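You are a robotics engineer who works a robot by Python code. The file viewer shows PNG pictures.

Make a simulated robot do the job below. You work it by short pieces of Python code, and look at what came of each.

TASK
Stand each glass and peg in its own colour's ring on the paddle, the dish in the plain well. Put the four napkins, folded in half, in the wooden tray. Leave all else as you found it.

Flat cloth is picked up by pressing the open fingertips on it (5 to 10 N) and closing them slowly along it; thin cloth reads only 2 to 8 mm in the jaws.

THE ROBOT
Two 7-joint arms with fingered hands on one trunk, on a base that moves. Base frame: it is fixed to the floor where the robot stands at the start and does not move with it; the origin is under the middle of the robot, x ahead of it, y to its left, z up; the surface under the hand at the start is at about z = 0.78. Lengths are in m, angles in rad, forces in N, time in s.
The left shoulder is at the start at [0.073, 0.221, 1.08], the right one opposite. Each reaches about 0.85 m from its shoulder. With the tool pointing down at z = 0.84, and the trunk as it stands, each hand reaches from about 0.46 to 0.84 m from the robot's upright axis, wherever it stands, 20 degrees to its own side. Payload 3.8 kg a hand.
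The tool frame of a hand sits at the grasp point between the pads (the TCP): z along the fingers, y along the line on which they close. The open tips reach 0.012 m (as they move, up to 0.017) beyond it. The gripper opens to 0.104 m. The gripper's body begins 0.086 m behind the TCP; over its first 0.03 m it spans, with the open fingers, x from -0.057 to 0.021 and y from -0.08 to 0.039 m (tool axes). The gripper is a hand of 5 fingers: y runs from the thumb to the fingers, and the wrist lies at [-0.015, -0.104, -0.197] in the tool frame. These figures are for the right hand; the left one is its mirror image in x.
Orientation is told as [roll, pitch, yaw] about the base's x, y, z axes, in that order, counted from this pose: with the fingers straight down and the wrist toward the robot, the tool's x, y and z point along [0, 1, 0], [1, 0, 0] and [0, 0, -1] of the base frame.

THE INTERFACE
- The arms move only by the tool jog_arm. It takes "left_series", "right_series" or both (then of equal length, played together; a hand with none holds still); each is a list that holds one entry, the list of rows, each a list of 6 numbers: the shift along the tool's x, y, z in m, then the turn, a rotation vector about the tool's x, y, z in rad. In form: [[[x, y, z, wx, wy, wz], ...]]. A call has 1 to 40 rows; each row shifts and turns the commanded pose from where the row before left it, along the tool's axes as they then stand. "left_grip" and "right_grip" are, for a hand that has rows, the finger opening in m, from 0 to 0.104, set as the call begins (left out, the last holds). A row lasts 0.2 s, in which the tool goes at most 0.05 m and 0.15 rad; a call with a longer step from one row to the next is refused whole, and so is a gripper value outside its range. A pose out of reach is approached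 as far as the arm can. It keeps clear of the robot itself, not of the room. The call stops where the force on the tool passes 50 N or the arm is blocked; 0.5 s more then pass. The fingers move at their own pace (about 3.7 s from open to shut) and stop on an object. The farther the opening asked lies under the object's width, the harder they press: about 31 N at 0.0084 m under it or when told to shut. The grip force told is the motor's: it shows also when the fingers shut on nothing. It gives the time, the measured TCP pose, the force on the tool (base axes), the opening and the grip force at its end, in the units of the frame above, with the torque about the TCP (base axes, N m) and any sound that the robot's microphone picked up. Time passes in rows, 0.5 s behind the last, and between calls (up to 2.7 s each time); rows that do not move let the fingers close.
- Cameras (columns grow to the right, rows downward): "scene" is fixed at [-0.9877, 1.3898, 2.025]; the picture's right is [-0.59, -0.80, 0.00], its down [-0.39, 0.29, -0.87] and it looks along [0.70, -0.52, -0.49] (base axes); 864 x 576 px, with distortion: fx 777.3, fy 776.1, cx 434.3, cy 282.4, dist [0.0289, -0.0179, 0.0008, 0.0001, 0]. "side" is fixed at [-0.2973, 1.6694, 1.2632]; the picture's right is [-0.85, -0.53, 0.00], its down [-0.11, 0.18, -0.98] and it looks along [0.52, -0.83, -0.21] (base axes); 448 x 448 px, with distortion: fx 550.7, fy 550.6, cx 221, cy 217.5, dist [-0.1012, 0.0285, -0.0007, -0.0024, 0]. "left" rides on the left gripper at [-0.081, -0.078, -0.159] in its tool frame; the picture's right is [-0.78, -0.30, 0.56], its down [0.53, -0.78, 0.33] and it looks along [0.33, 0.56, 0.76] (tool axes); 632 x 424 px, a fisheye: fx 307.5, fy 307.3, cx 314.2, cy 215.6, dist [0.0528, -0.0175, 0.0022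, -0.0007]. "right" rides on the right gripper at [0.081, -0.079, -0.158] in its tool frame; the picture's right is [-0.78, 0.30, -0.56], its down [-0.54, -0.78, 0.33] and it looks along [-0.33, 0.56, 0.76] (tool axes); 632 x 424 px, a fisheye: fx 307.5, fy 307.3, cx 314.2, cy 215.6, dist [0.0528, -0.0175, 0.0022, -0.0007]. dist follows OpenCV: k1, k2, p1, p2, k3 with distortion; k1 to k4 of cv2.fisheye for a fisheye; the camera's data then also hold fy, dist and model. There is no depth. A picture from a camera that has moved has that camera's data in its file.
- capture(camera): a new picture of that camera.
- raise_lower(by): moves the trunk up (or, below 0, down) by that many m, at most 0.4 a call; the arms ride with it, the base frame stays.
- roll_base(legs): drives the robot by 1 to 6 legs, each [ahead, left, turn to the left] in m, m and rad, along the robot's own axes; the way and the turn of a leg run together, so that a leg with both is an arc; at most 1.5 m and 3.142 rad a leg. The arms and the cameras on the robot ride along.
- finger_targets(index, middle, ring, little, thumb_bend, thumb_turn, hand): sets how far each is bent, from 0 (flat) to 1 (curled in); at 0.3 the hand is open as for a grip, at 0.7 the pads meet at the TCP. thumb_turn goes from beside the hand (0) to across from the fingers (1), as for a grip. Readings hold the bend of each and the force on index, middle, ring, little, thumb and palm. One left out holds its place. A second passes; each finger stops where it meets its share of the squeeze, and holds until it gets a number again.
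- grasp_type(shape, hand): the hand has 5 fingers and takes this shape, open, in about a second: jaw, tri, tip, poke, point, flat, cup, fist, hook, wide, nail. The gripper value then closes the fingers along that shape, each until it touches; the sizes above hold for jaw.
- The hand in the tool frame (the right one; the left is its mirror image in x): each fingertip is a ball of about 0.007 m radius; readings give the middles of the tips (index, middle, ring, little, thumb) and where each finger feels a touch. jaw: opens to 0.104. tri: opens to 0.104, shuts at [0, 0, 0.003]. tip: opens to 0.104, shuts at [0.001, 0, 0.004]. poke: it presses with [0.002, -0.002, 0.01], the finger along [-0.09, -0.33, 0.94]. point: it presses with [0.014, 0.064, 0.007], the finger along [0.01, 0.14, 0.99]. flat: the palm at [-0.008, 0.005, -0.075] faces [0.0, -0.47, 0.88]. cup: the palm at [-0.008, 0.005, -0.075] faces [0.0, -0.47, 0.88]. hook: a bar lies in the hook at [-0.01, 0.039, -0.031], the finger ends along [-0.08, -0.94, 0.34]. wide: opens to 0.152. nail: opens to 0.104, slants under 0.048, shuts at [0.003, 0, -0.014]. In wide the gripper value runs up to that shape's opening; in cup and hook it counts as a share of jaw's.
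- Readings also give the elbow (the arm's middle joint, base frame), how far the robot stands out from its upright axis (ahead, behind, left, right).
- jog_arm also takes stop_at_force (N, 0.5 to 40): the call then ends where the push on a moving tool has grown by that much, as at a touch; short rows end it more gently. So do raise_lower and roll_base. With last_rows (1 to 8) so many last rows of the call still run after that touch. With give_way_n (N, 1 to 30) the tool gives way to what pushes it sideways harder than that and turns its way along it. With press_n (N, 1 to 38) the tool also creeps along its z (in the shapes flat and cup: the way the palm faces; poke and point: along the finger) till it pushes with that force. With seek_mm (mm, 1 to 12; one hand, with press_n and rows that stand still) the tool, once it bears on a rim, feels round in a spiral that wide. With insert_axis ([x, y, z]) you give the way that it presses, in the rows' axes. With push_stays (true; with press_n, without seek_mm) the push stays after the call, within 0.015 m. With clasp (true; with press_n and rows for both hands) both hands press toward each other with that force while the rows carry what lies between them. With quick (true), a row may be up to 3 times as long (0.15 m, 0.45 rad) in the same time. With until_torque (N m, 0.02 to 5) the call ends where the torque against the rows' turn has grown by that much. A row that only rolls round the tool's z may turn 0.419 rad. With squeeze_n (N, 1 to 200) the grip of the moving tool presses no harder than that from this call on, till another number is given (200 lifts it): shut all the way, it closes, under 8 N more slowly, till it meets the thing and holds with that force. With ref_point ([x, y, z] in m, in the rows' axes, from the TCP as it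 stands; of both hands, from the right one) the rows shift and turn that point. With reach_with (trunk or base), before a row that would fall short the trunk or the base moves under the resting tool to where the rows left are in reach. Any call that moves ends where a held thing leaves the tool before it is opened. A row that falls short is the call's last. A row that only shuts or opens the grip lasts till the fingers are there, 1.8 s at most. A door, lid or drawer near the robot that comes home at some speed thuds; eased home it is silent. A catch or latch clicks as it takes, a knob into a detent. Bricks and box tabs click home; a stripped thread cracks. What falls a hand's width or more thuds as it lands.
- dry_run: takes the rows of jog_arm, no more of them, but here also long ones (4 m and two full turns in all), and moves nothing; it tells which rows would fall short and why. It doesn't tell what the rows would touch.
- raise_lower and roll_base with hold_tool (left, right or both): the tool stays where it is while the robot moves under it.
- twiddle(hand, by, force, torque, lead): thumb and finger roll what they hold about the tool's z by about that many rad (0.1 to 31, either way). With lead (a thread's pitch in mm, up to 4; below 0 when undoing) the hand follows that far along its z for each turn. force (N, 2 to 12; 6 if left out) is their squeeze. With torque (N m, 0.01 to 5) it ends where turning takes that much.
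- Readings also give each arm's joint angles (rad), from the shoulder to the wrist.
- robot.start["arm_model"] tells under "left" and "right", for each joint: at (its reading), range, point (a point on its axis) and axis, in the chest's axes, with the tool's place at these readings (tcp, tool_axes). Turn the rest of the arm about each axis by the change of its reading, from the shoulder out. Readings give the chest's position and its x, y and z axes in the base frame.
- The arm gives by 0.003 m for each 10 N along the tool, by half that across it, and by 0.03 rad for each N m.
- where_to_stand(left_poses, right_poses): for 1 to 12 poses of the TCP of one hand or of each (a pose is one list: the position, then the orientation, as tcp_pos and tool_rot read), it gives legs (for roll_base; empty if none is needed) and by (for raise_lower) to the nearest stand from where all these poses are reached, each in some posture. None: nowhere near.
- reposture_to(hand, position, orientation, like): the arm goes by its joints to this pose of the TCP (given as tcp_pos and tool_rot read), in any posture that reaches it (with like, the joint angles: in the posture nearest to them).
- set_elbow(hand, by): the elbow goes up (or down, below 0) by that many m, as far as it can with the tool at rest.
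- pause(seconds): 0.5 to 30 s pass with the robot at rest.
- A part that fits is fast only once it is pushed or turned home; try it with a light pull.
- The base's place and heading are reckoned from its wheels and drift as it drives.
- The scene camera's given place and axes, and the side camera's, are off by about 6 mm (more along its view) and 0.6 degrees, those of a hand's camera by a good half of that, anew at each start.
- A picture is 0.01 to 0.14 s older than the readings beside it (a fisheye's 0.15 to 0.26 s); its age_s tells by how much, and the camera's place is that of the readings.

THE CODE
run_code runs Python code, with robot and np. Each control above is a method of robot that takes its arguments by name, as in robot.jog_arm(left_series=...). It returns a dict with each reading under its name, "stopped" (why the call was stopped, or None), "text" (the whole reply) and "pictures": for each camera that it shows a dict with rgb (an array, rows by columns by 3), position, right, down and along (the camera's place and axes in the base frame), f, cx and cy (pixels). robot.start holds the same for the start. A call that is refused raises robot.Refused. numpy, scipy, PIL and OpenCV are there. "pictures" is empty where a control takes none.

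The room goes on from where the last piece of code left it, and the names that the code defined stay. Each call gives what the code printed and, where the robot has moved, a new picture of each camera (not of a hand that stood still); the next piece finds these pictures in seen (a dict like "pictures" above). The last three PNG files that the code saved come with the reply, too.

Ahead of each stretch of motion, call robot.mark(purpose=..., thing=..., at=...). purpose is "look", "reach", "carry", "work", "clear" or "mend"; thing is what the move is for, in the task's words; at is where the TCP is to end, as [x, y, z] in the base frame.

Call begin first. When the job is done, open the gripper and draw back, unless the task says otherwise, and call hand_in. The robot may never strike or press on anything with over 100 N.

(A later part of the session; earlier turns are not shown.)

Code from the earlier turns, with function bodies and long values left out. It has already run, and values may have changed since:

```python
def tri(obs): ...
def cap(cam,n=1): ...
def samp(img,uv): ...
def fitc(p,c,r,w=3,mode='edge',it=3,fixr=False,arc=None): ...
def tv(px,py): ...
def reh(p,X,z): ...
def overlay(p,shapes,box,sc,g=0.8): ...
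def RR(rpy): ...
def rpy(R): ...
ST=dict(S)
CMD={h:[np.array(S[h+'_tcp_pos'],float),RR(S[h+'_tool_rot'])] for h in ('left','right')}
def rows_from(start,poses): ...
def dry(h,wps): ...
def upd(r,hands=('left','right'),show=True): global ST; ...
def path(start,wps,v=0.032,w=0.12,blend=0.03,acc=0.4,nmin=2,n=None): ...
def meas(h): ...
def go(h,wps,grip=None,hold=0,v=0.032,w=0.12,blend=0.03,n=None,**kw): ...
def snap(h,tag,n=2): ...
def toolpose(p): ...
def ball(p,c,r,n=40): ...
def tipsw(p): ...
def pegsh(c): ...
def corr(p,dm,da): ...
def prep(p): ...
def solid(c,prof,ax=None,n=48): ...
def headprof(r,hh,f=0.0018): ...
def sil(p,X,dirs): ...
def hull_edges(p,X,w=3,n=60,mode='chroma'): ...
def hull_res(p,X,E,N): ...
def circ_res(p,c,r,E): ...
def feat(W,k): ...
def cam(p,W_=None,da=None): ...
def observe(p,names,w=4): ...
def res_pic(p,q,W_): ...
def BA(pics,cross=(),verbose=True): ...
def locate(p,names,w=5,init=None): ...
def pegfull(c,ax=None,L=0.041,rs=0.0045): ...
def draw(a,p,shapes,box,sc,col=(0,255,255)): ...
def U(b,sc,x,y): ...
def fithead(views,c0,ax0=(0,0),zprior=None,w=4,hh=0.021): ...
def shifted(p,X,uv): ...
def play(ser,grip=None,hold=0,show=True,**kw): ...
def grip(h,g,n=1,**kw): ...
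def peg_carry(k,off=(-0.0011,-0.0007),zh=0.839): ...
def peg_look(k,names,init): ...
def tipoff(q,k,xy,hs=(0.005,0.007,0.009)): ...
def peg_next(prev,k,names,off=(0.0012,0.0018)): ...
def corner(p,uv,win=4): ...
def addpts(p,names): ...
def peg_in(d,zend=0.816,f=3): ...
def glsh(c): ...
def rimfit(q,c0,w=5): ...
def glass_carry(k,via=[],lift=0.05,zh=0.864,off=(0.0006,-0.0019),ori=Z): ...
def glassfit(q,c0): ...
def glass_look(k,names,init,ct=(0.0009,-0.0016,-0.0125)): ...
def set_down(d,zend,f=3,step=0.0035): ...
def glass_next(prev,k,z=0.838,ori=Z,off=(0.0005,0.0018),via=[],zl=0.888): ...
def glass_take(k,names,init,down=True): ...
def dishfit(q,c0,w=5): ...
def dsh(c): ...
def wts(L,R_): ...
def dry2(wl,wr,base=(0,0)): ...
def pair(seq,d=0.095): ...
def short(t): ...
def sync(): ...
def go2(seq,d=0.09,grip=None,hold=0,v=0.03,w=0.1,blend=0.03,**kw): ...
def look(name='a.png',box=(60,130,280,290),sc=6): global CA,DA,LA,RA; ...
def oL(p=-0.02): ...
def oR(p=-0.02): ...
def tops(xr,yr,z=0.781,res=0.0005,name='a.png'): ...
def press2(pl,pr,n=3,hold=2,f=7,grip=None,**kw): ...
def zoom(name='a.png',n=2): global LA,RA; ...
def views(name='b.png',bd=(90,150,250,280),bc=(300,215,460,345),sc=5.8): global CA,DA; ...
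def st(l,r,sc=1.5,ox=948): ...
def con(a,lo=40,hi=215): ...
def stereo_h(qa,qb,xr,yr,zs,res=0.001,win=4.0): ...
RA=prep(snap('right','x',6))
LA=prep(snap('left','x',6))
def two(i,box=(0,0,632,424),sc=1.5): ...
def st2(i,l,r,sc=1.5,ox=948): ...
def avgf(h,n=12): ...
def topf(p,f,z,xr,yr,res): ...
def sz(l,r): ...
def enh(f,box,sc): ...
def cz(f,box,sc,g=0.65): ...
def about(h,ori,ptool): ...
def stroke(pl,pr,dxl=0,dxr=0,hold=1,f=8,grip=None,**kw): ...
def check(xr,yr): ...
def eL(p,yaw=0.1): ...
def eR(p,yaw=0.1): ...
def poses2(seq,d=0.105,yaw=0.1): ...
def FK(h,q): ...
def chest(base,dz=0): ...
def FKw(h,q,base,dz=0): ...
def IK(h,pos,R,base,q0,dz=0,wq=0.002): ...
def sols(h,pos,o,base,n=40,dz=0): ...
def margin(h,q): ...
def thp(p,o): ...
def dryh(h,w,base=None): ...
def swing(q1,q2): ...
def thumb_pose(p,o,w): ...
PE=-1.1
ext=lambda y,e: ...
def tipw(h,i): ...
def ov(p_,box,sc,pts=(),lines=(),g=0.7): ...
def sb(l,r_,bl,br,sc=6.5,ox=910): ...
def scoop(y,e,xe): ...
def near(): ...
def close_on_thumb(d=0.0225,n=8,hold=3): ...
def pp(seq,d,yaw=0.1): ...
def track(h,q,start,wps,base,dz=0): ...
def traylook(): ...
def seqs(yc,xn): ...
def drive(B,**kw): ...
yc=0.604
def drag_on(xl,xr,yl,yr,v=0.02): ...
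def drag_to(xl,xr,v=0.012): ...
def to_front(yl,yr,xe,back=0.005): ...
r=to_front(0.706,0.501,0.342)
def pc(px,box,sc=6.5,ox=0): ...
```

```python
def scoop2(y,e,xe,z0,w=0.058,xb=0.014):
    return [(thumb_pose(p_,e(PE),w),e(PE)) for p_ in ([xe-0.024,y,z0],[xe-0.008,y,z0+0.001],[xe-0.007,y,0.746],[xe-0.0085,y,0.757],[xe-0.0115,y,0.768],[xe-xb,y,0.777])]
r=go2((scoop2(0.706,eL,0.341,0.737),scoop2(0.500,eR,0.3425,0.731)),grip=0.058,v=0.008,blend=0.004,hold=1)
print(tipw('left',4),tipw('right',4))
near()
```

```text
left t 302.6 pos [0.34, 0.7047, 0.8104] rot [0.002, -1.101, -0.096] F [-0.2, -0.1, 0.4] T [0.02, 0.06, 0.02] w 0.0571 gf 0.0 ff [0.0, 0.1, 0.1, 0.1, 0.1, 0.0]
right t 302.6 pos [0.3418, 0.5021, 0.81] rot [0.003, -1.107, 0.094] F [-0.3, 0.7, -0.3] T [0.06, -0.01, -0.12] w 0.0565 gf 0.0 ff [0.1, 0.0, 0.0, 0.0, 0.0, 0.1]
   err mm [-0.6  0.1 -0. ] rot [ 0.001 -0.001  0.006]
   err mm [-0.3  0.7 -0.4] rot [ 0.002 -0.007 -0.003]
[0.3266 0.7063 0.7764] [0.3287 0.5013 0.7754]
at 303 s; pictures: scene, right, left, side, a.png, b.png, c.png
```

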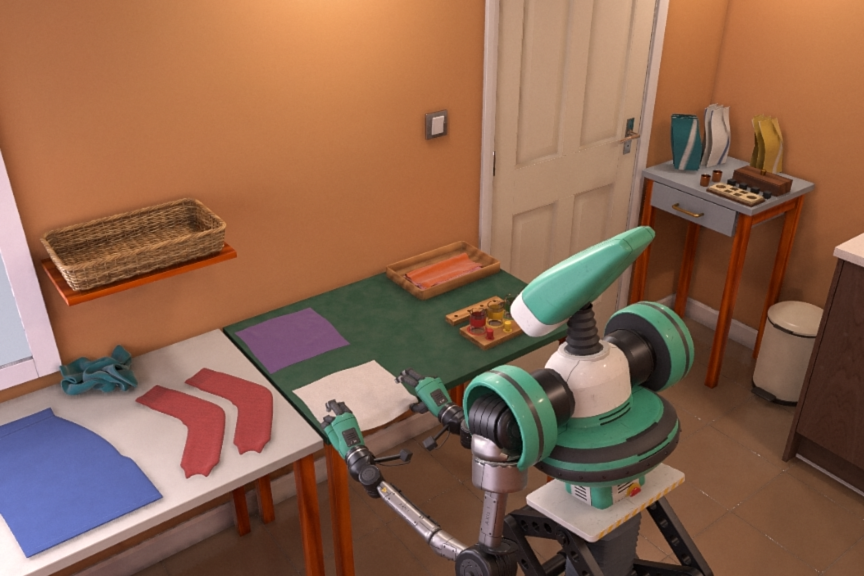

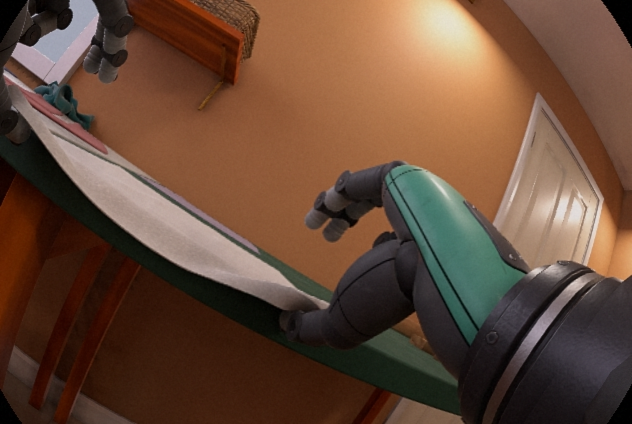

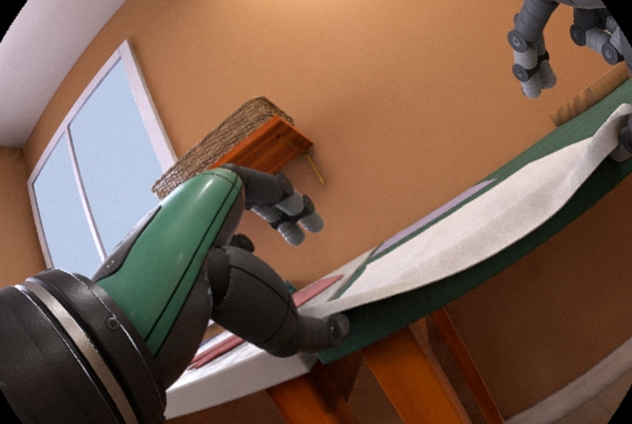

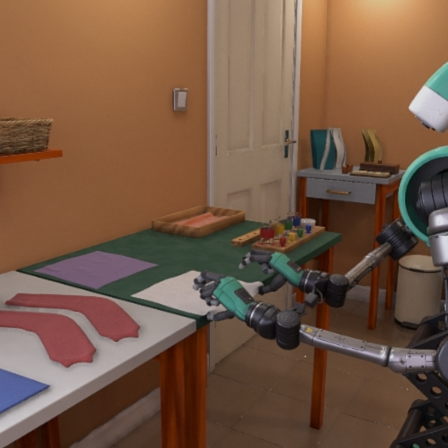

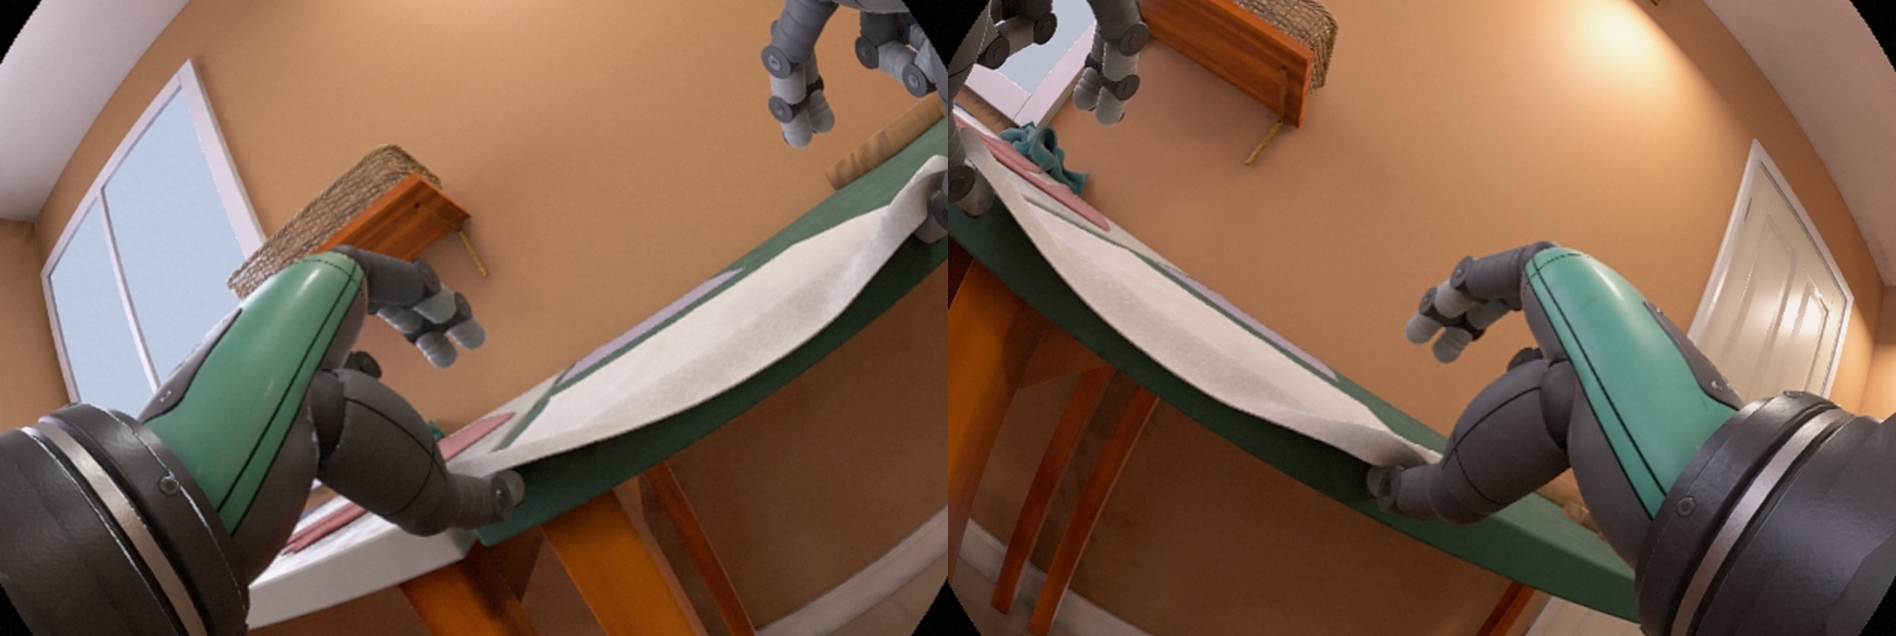

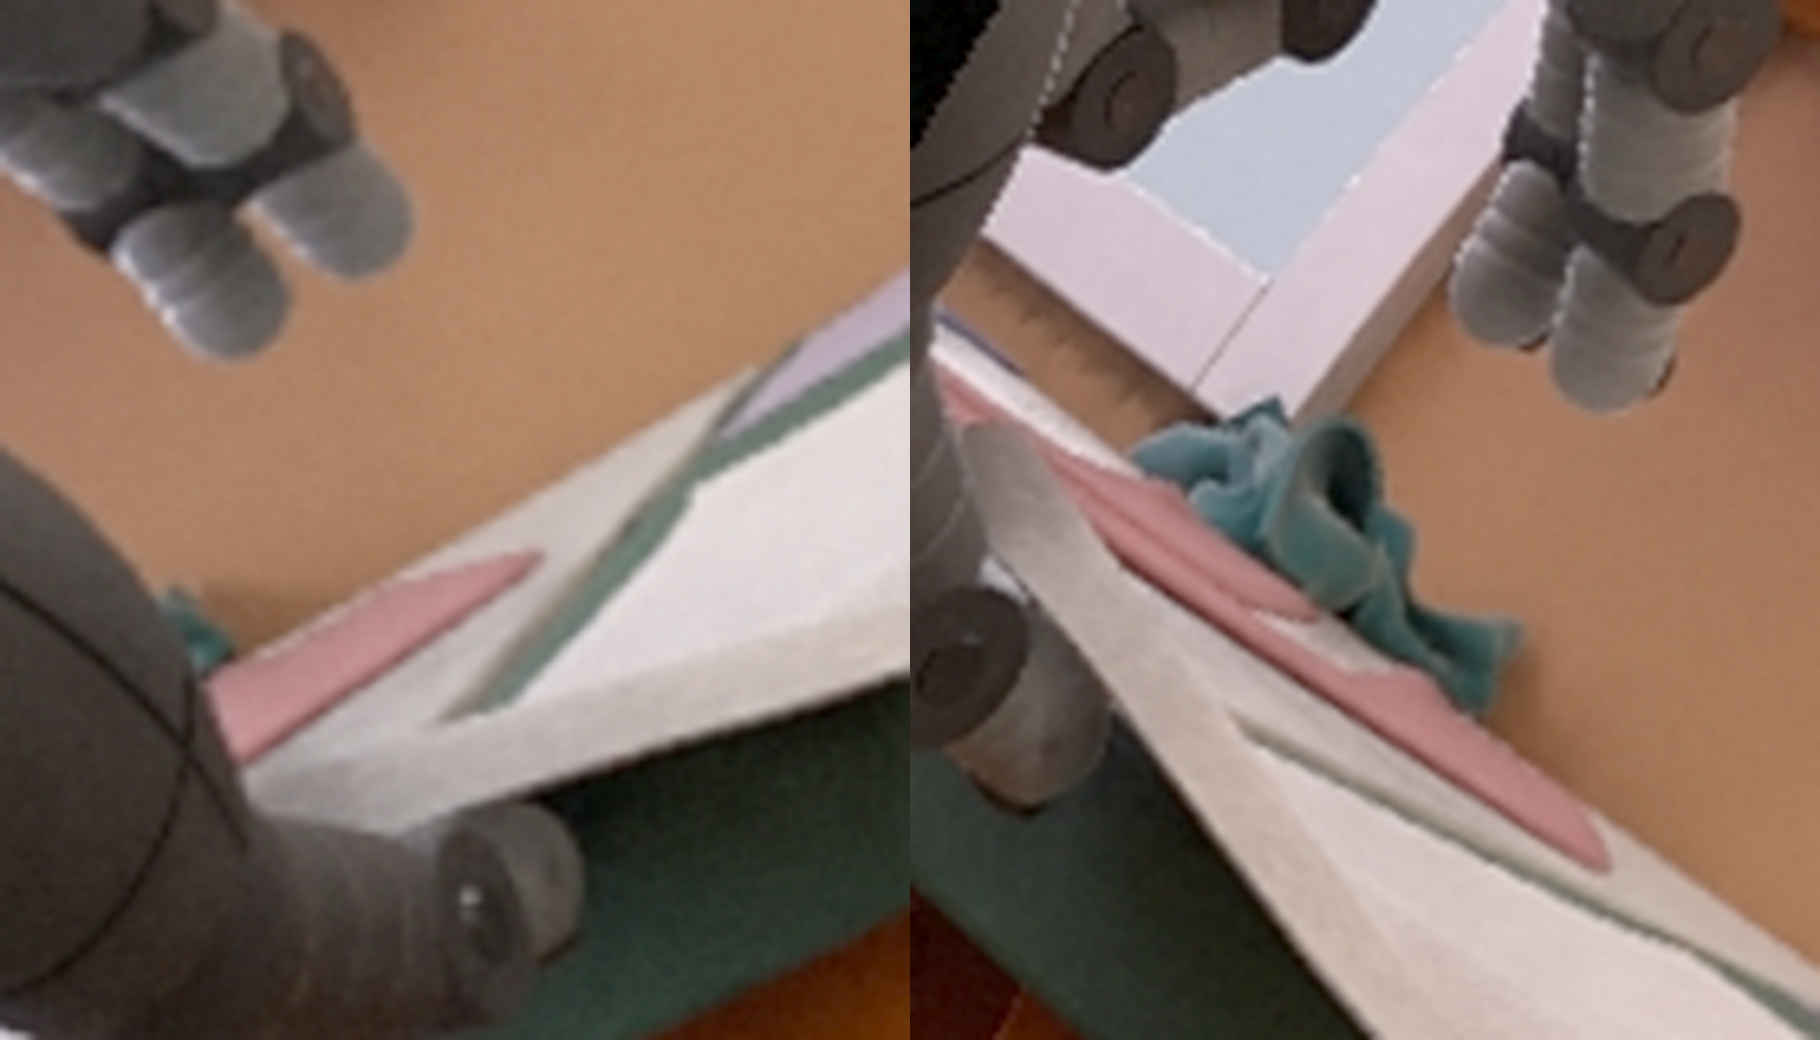

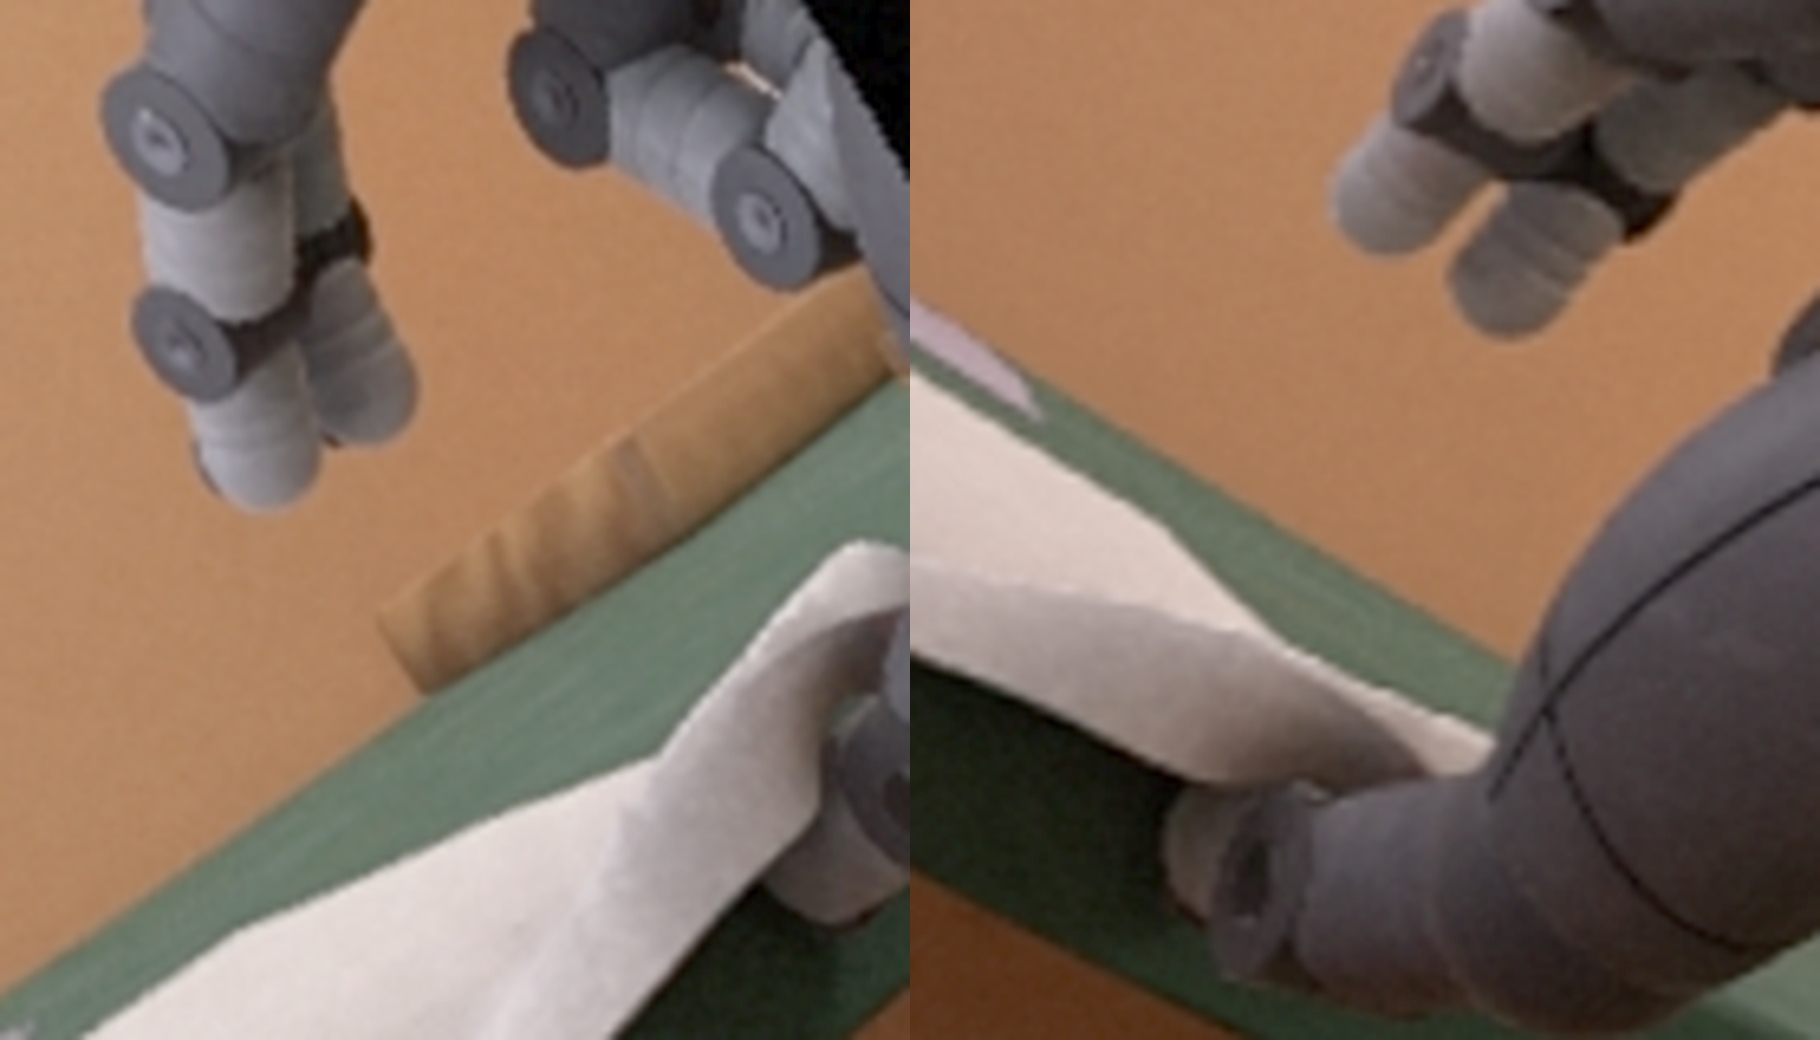

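```python
def close2(bl=0.0,br=0.0,d=0.025,n=9,hold=3):
    ser={h:[(CMD[h][0]-CMD[h][1][:,1]*d*(i+1)/n-np.array([b*min(1,(i+1)/4),0,0]),CMD[h][1]) for i in range(n)] for h,b in (('left',bl),('right',br))}
    r=play(ser,0.0,hold)
    for h in ('left','right'): print('  ',h,'tips',[r[h+'_fingertips'][i] for i in (0,1,4)],r.get(h+'_touch'),tipw(h,4))
    return r
r=close2(0.001,0.008)
near()
```

```text
left t 305.5 pos [0.3276, 0.7056, 0.7878] rot [0.0, -1.101, -0.094] F [-0.3, -0.1, 0.6] T [0.01, 0.05, 0.0] w 0.0 gf 15.1 ff [0.0, 0.1, 0.0, 0.1, 0.0, 0.0]
right t 305.5 pos [0.3227, 0.5002, 0.7876] rot [0.005, -1.107, 0.094] F [0.4, 1.6, 0.3] T [0.05, 0.05, -0.17] w 0.0 gf 18.0 ff [0.1, 0.1, 0.0, 0.0, 0.0, 0.1]
   err mm [-0.7 -0.2 -0.4] rot [-0.    -0.001  0.006]
   err mm [-0.1 -0.  -0.6] rot [ 0.003 -0.007 -0.002]
   left tips [[-0.0102, 0.0026, 0.0038], [0.0073, 0.0031, 0.006], [0.0004, -0.0083, 0.0041]] None [0.3275 0.706  0.7785]
   right tips [[0.01, 0.0019, 0.0038], [-0.0074, 0.0023, 0.0053], [-0.0002, -0.0101, 0.0034]] None [0.3212 0.4999 0.777 ]
at 306 s; pictures: scene, right, left, side, a.png, b.png, c.png
```

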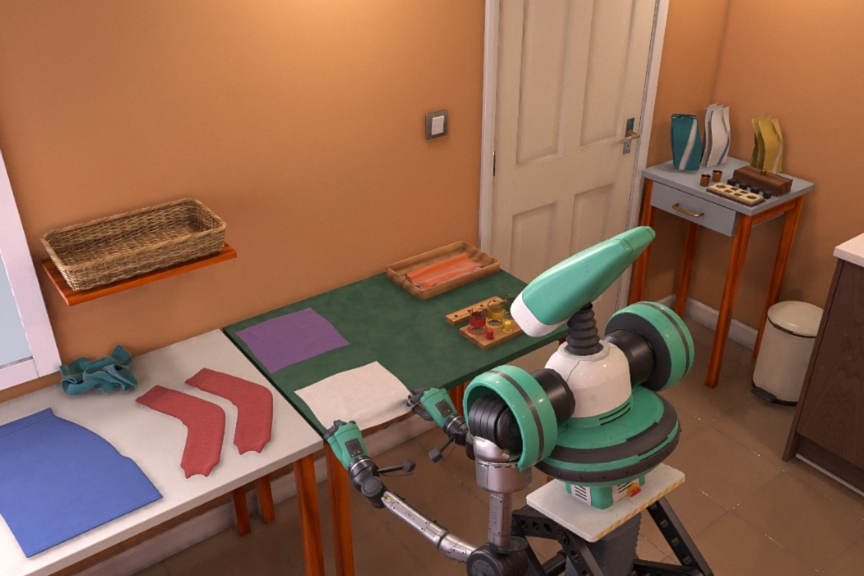

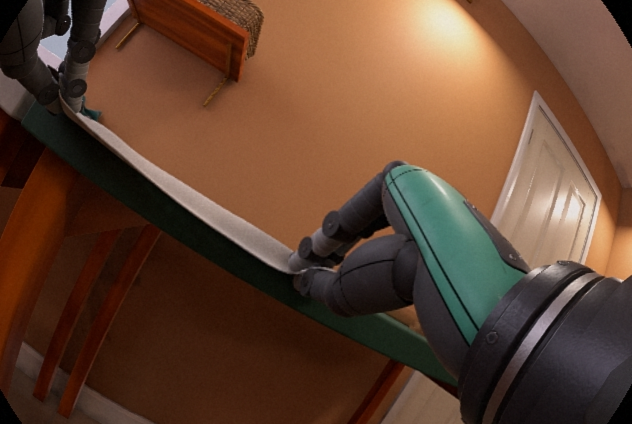

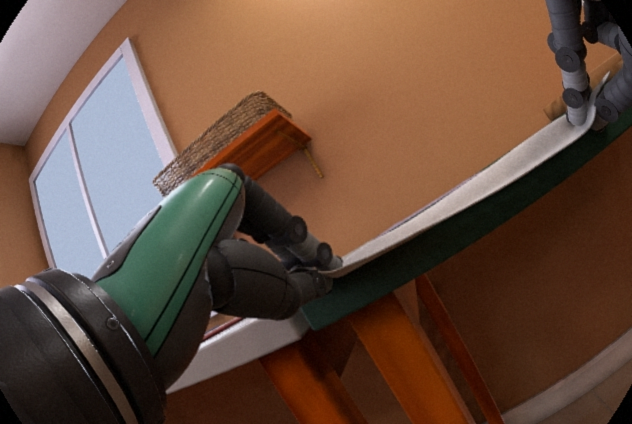

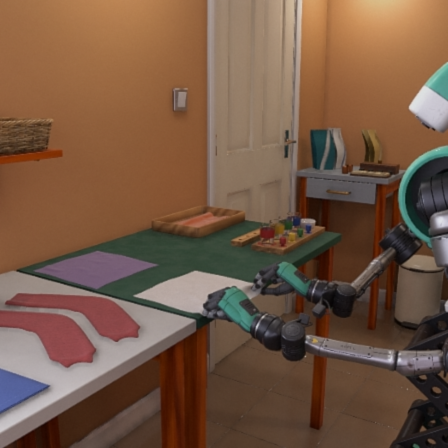

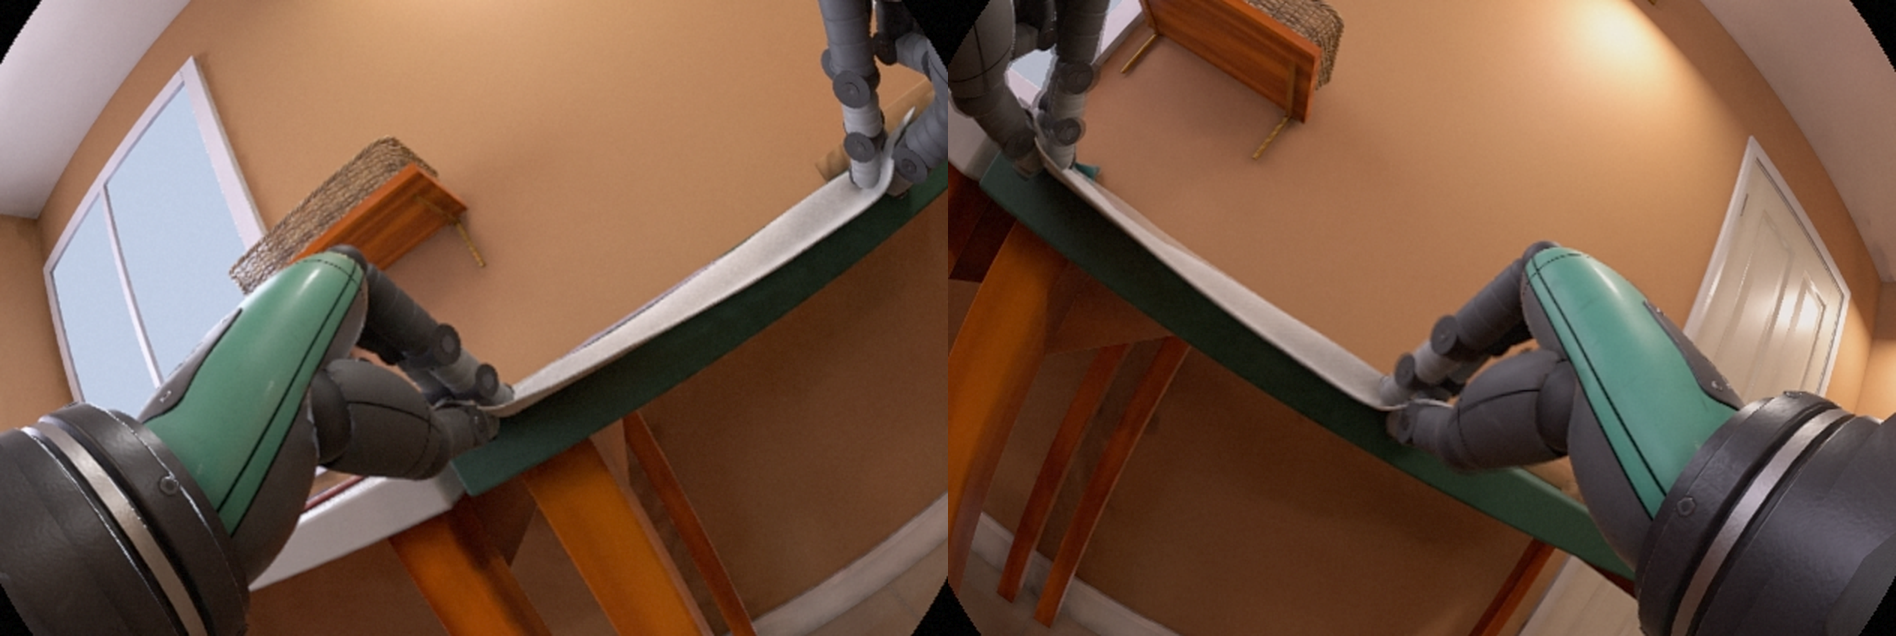

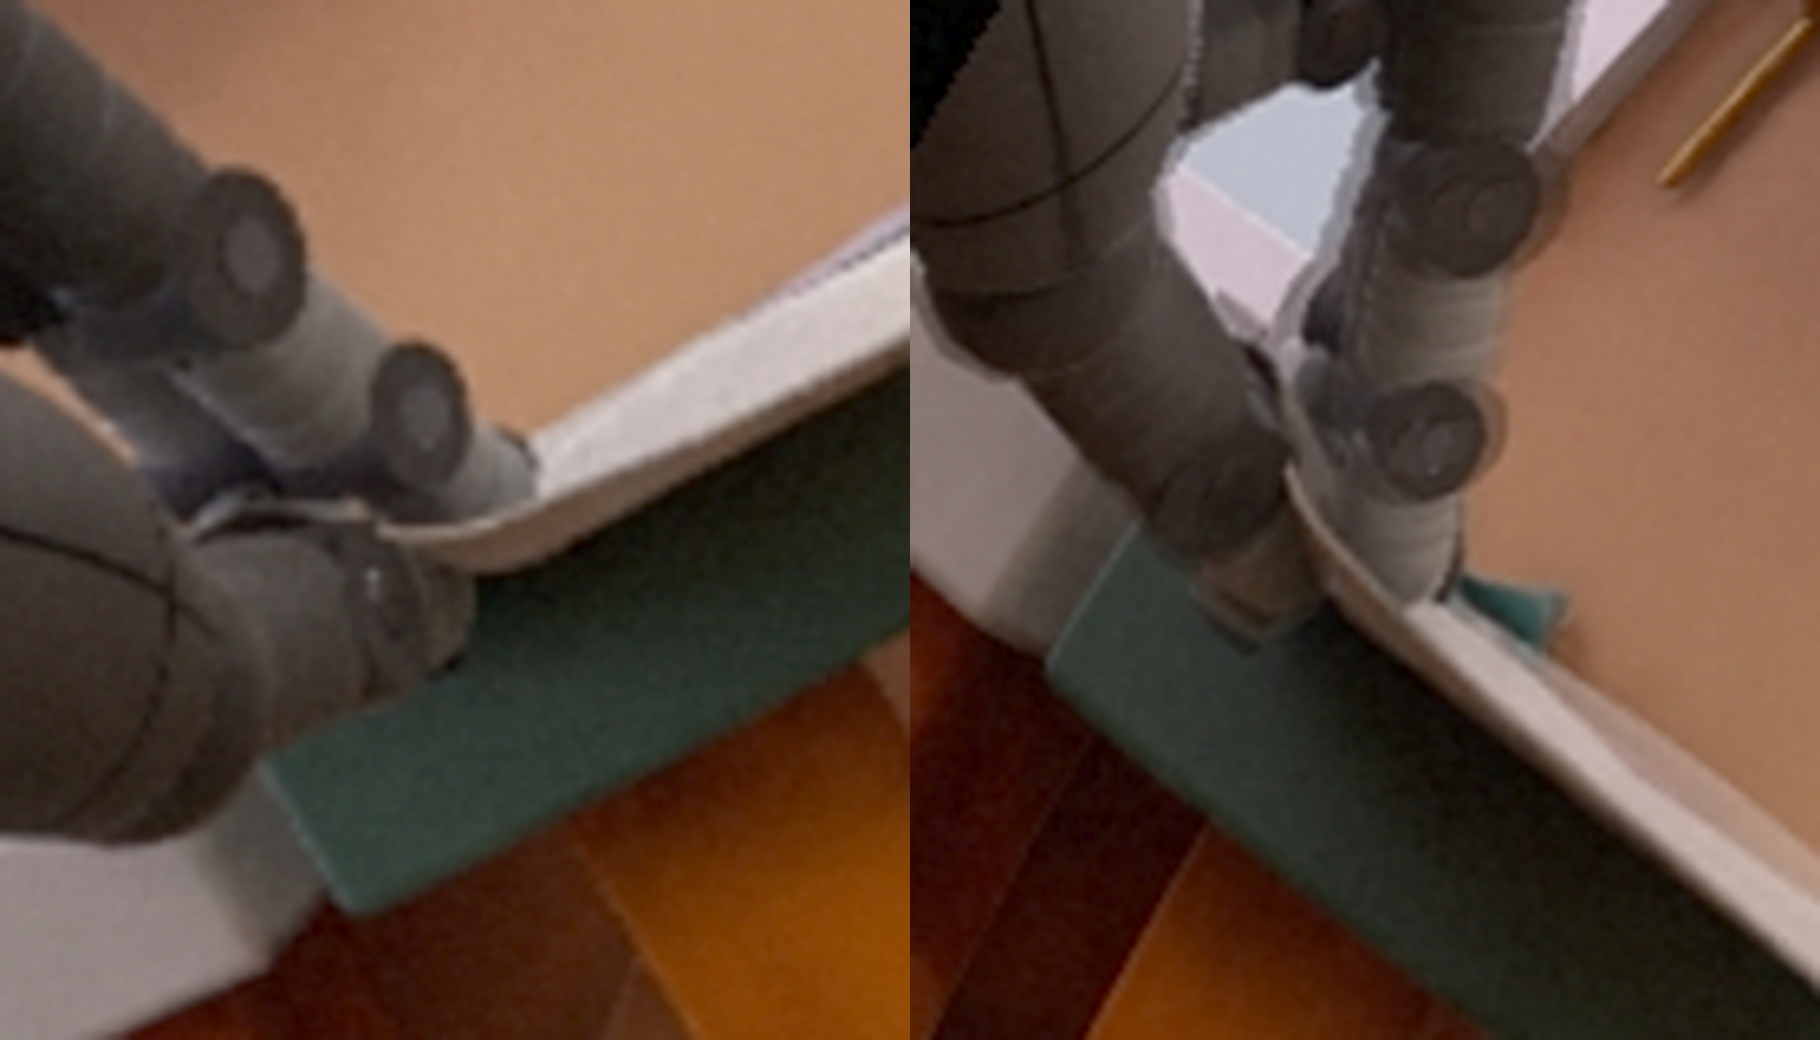

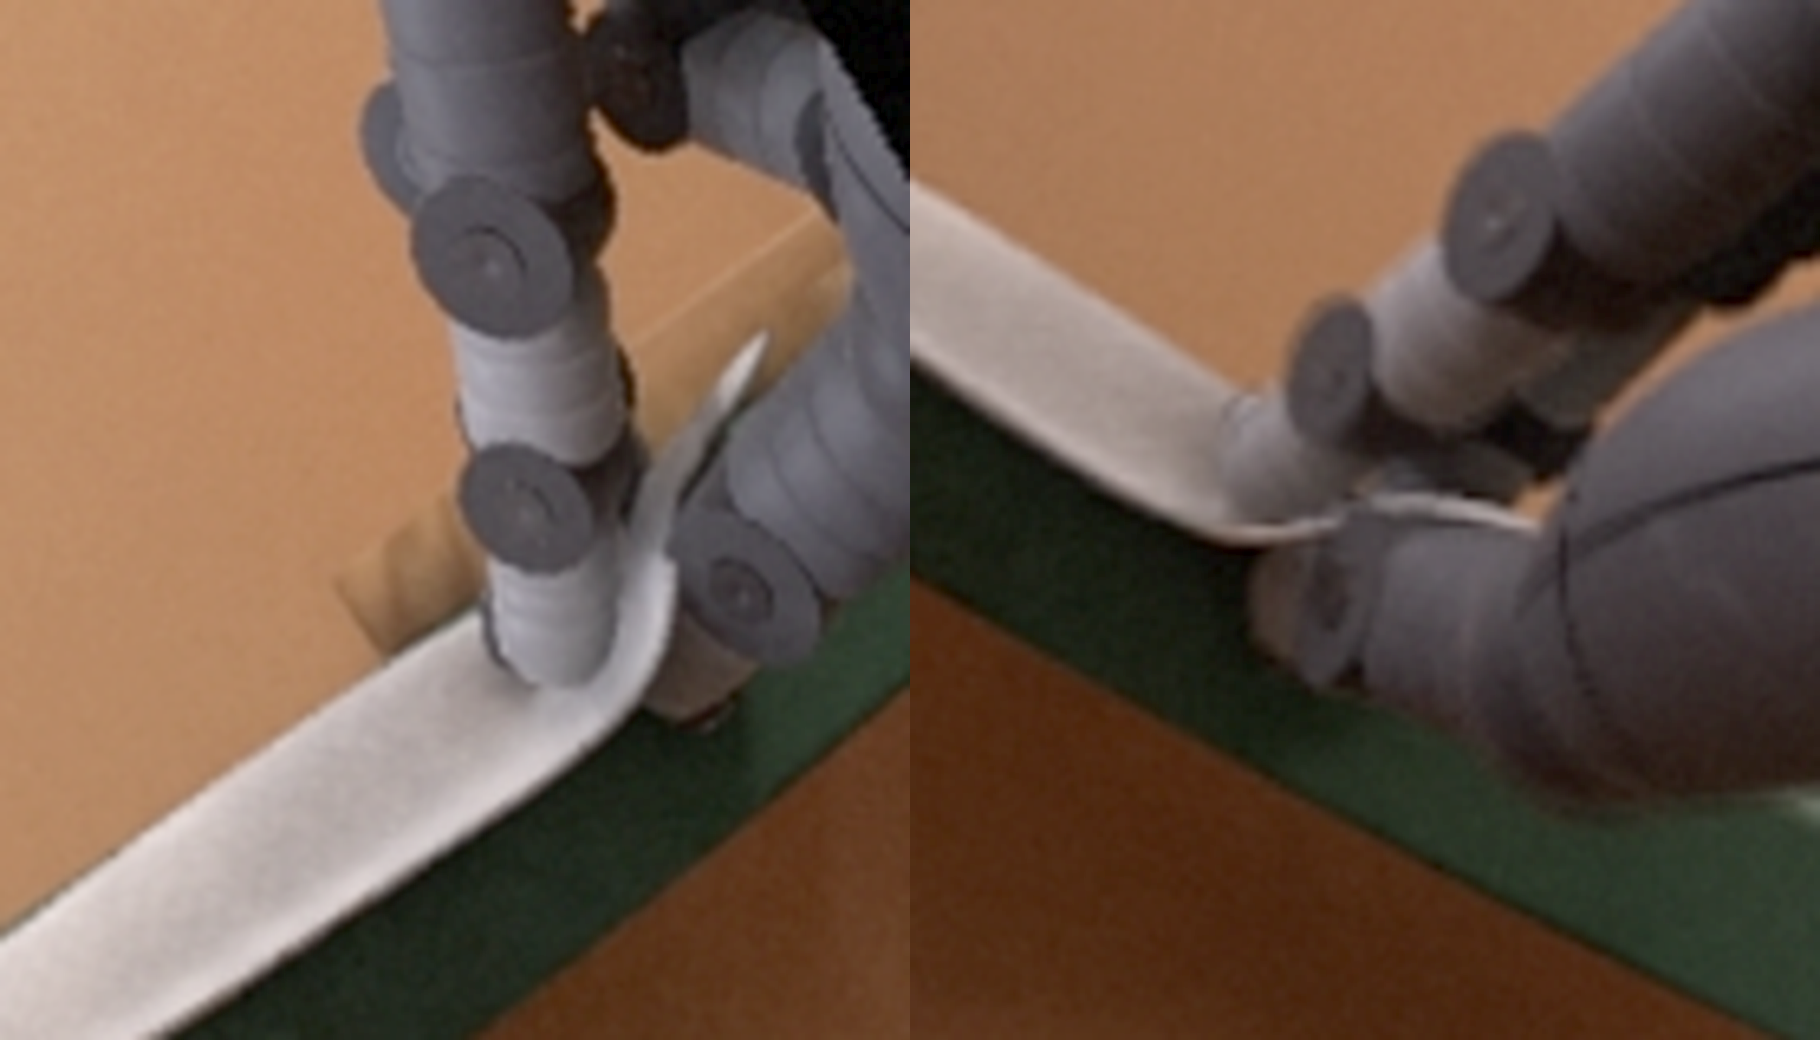

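```python
DD=0.1035
robot.mark(purpose='carry',thing='white napkin',at=[0.805,0.107,0.826])
r=go2(pp([(0.330,0.603,0.825,-1.05),(0.385,0.603,0.94,-0.75),(0.43,0.585,1.03,-0.5),(0.44,0.54,1.072,-0.45)],DD),v=0.024)
print(ST['left_elbow'],ST['right_elbow'])
```

```text
left t 310.0 pos [0.4406, 0.6428, 1.0715] rot [0.005, -0.456, -0.096] F [0.0, -0.8, -0.2] T [-0.01, -0.04, 0.02] w 0.0 gf 19.7 ff [0.0, 0.0, 0.0, 0.1, 0.1, 0.1]
right t 310.0 pos [0.4384, 0.4372, 1.0719] rot [-0.002, -0.455, 0.107] F [0.4, 1.5, -0.2] T [-0.03, 0.02, -0.07] w 0.0 gf 20.1 ff [0.0, 0.1, 0.1, 0.0, 0.1, 0.0]
   err mm [ 0.6 -0.7 -0.5] rot [ 0.004 -0.006  0.006]
   err mm [-1.6  0.7 -0.1] rot [-0.001 -0.005  0.006]
[0.0409, 0.8279, 1.014] [0.1479, 0.1611, 1.0101]
at 310 s; pictures: scene, right, left, side
```

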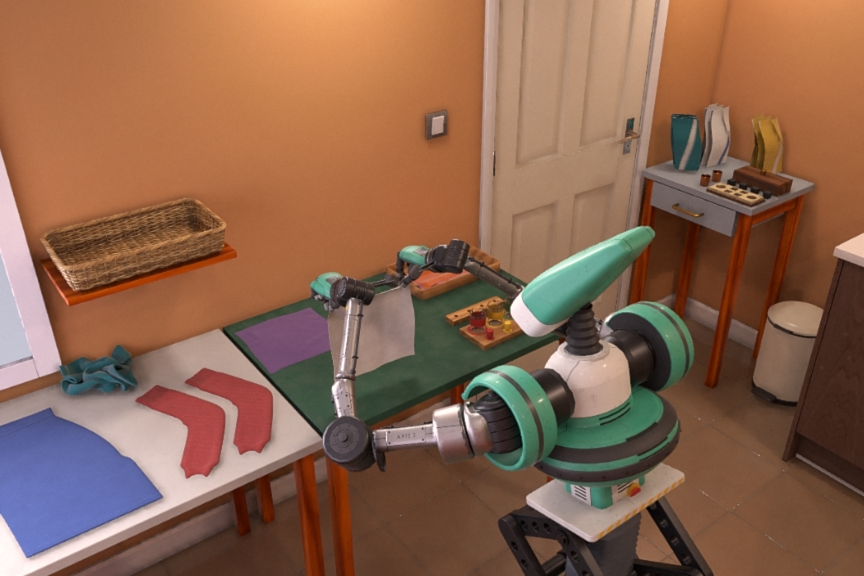

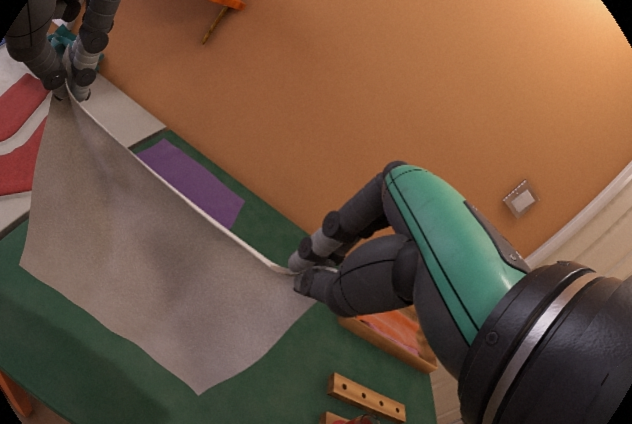

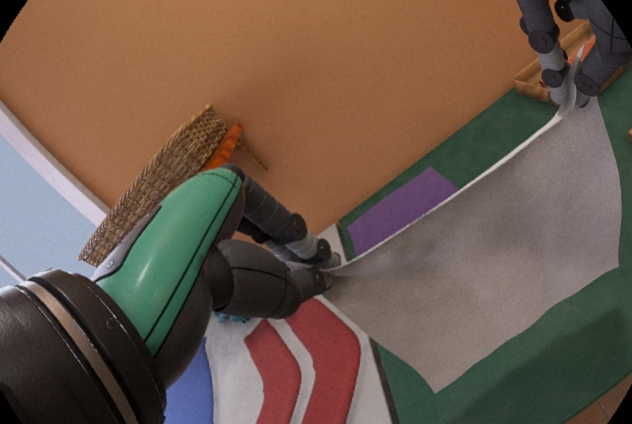

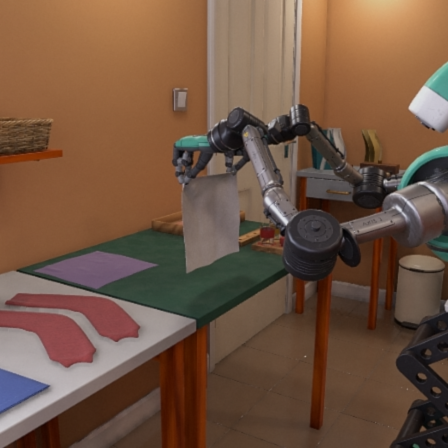

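```python
r=drive((0.0955,0.121))
if not r['stopped']:
    r=go2(pp([(0.728,0.07,1.073,-0.45),(0.728,0.012,1.072,-0.45)],DD),v=0.024)
print(ST['left_elbow'],ST['right_elbow'])
look();views('b.png',bd=(110,110,270,260),bc=(350,170,510,320),sc=5.8)
```

```text
left t 315.0 pos [0.7563, 0.3691, 1.0713] rot [0.002, -0.443, -0.107] F [-0.1, -1.1, 0.0] T [0.03, -0.02, 0.07] w 0.0 gf 20.5 ff [0.0, 0.0, 0.0, 0.1, 0.0, 0.0]
right t 315.0 pos [0.7521, 0.1633, 1.0716] rot [-0.002, -0.455, 0.094] F [0.1, 1.4, 0.1] T [-0.03, 0.02, -0.07] w 0.0 gf 19.6 ff [0.0, 0.1, 0.0, 0.0, 0.0, 0.0]
[0.101, 0.1182, -0.005] [0.3611, 0.5588, 1.0148] [0.458, -0.109, 1.0099]
left t 318.2 pos [0.7278, 0.1153, 1.0721] rot [0.0, -0.452, -0.098] F [-0.1, -1.1, 0.2] T [-0.01, 0.01, 0.02] w 0.0 gf 19.7 ff [0.0, 0.0, 0.0, 0.1, 0.0, 0.0]
right t 318.2 pos [0.7279, -0.091, 1.0724] rot [0.002, -0.456, 0.103] F [-0.1, 2.1, 0.0] T [-0.05, 0.0, -0.12] w 0.0 gf 19.8 ff [0.0, 0.1, 0.1, 0.1, 0.0, 0.0]
   err mm [-0.2 -0.2  0.1] rot [-0.    -0.002  0.002]
   err mm [-0.1  0.5  0.4] rot [ 0.002 -0.006  0.004]
[0.455, 0.4078, 1.025] [0.3752, -0.2882, 0.9772]
at 319 s; pictures: scene, right, left, side, a.png, b.png
```

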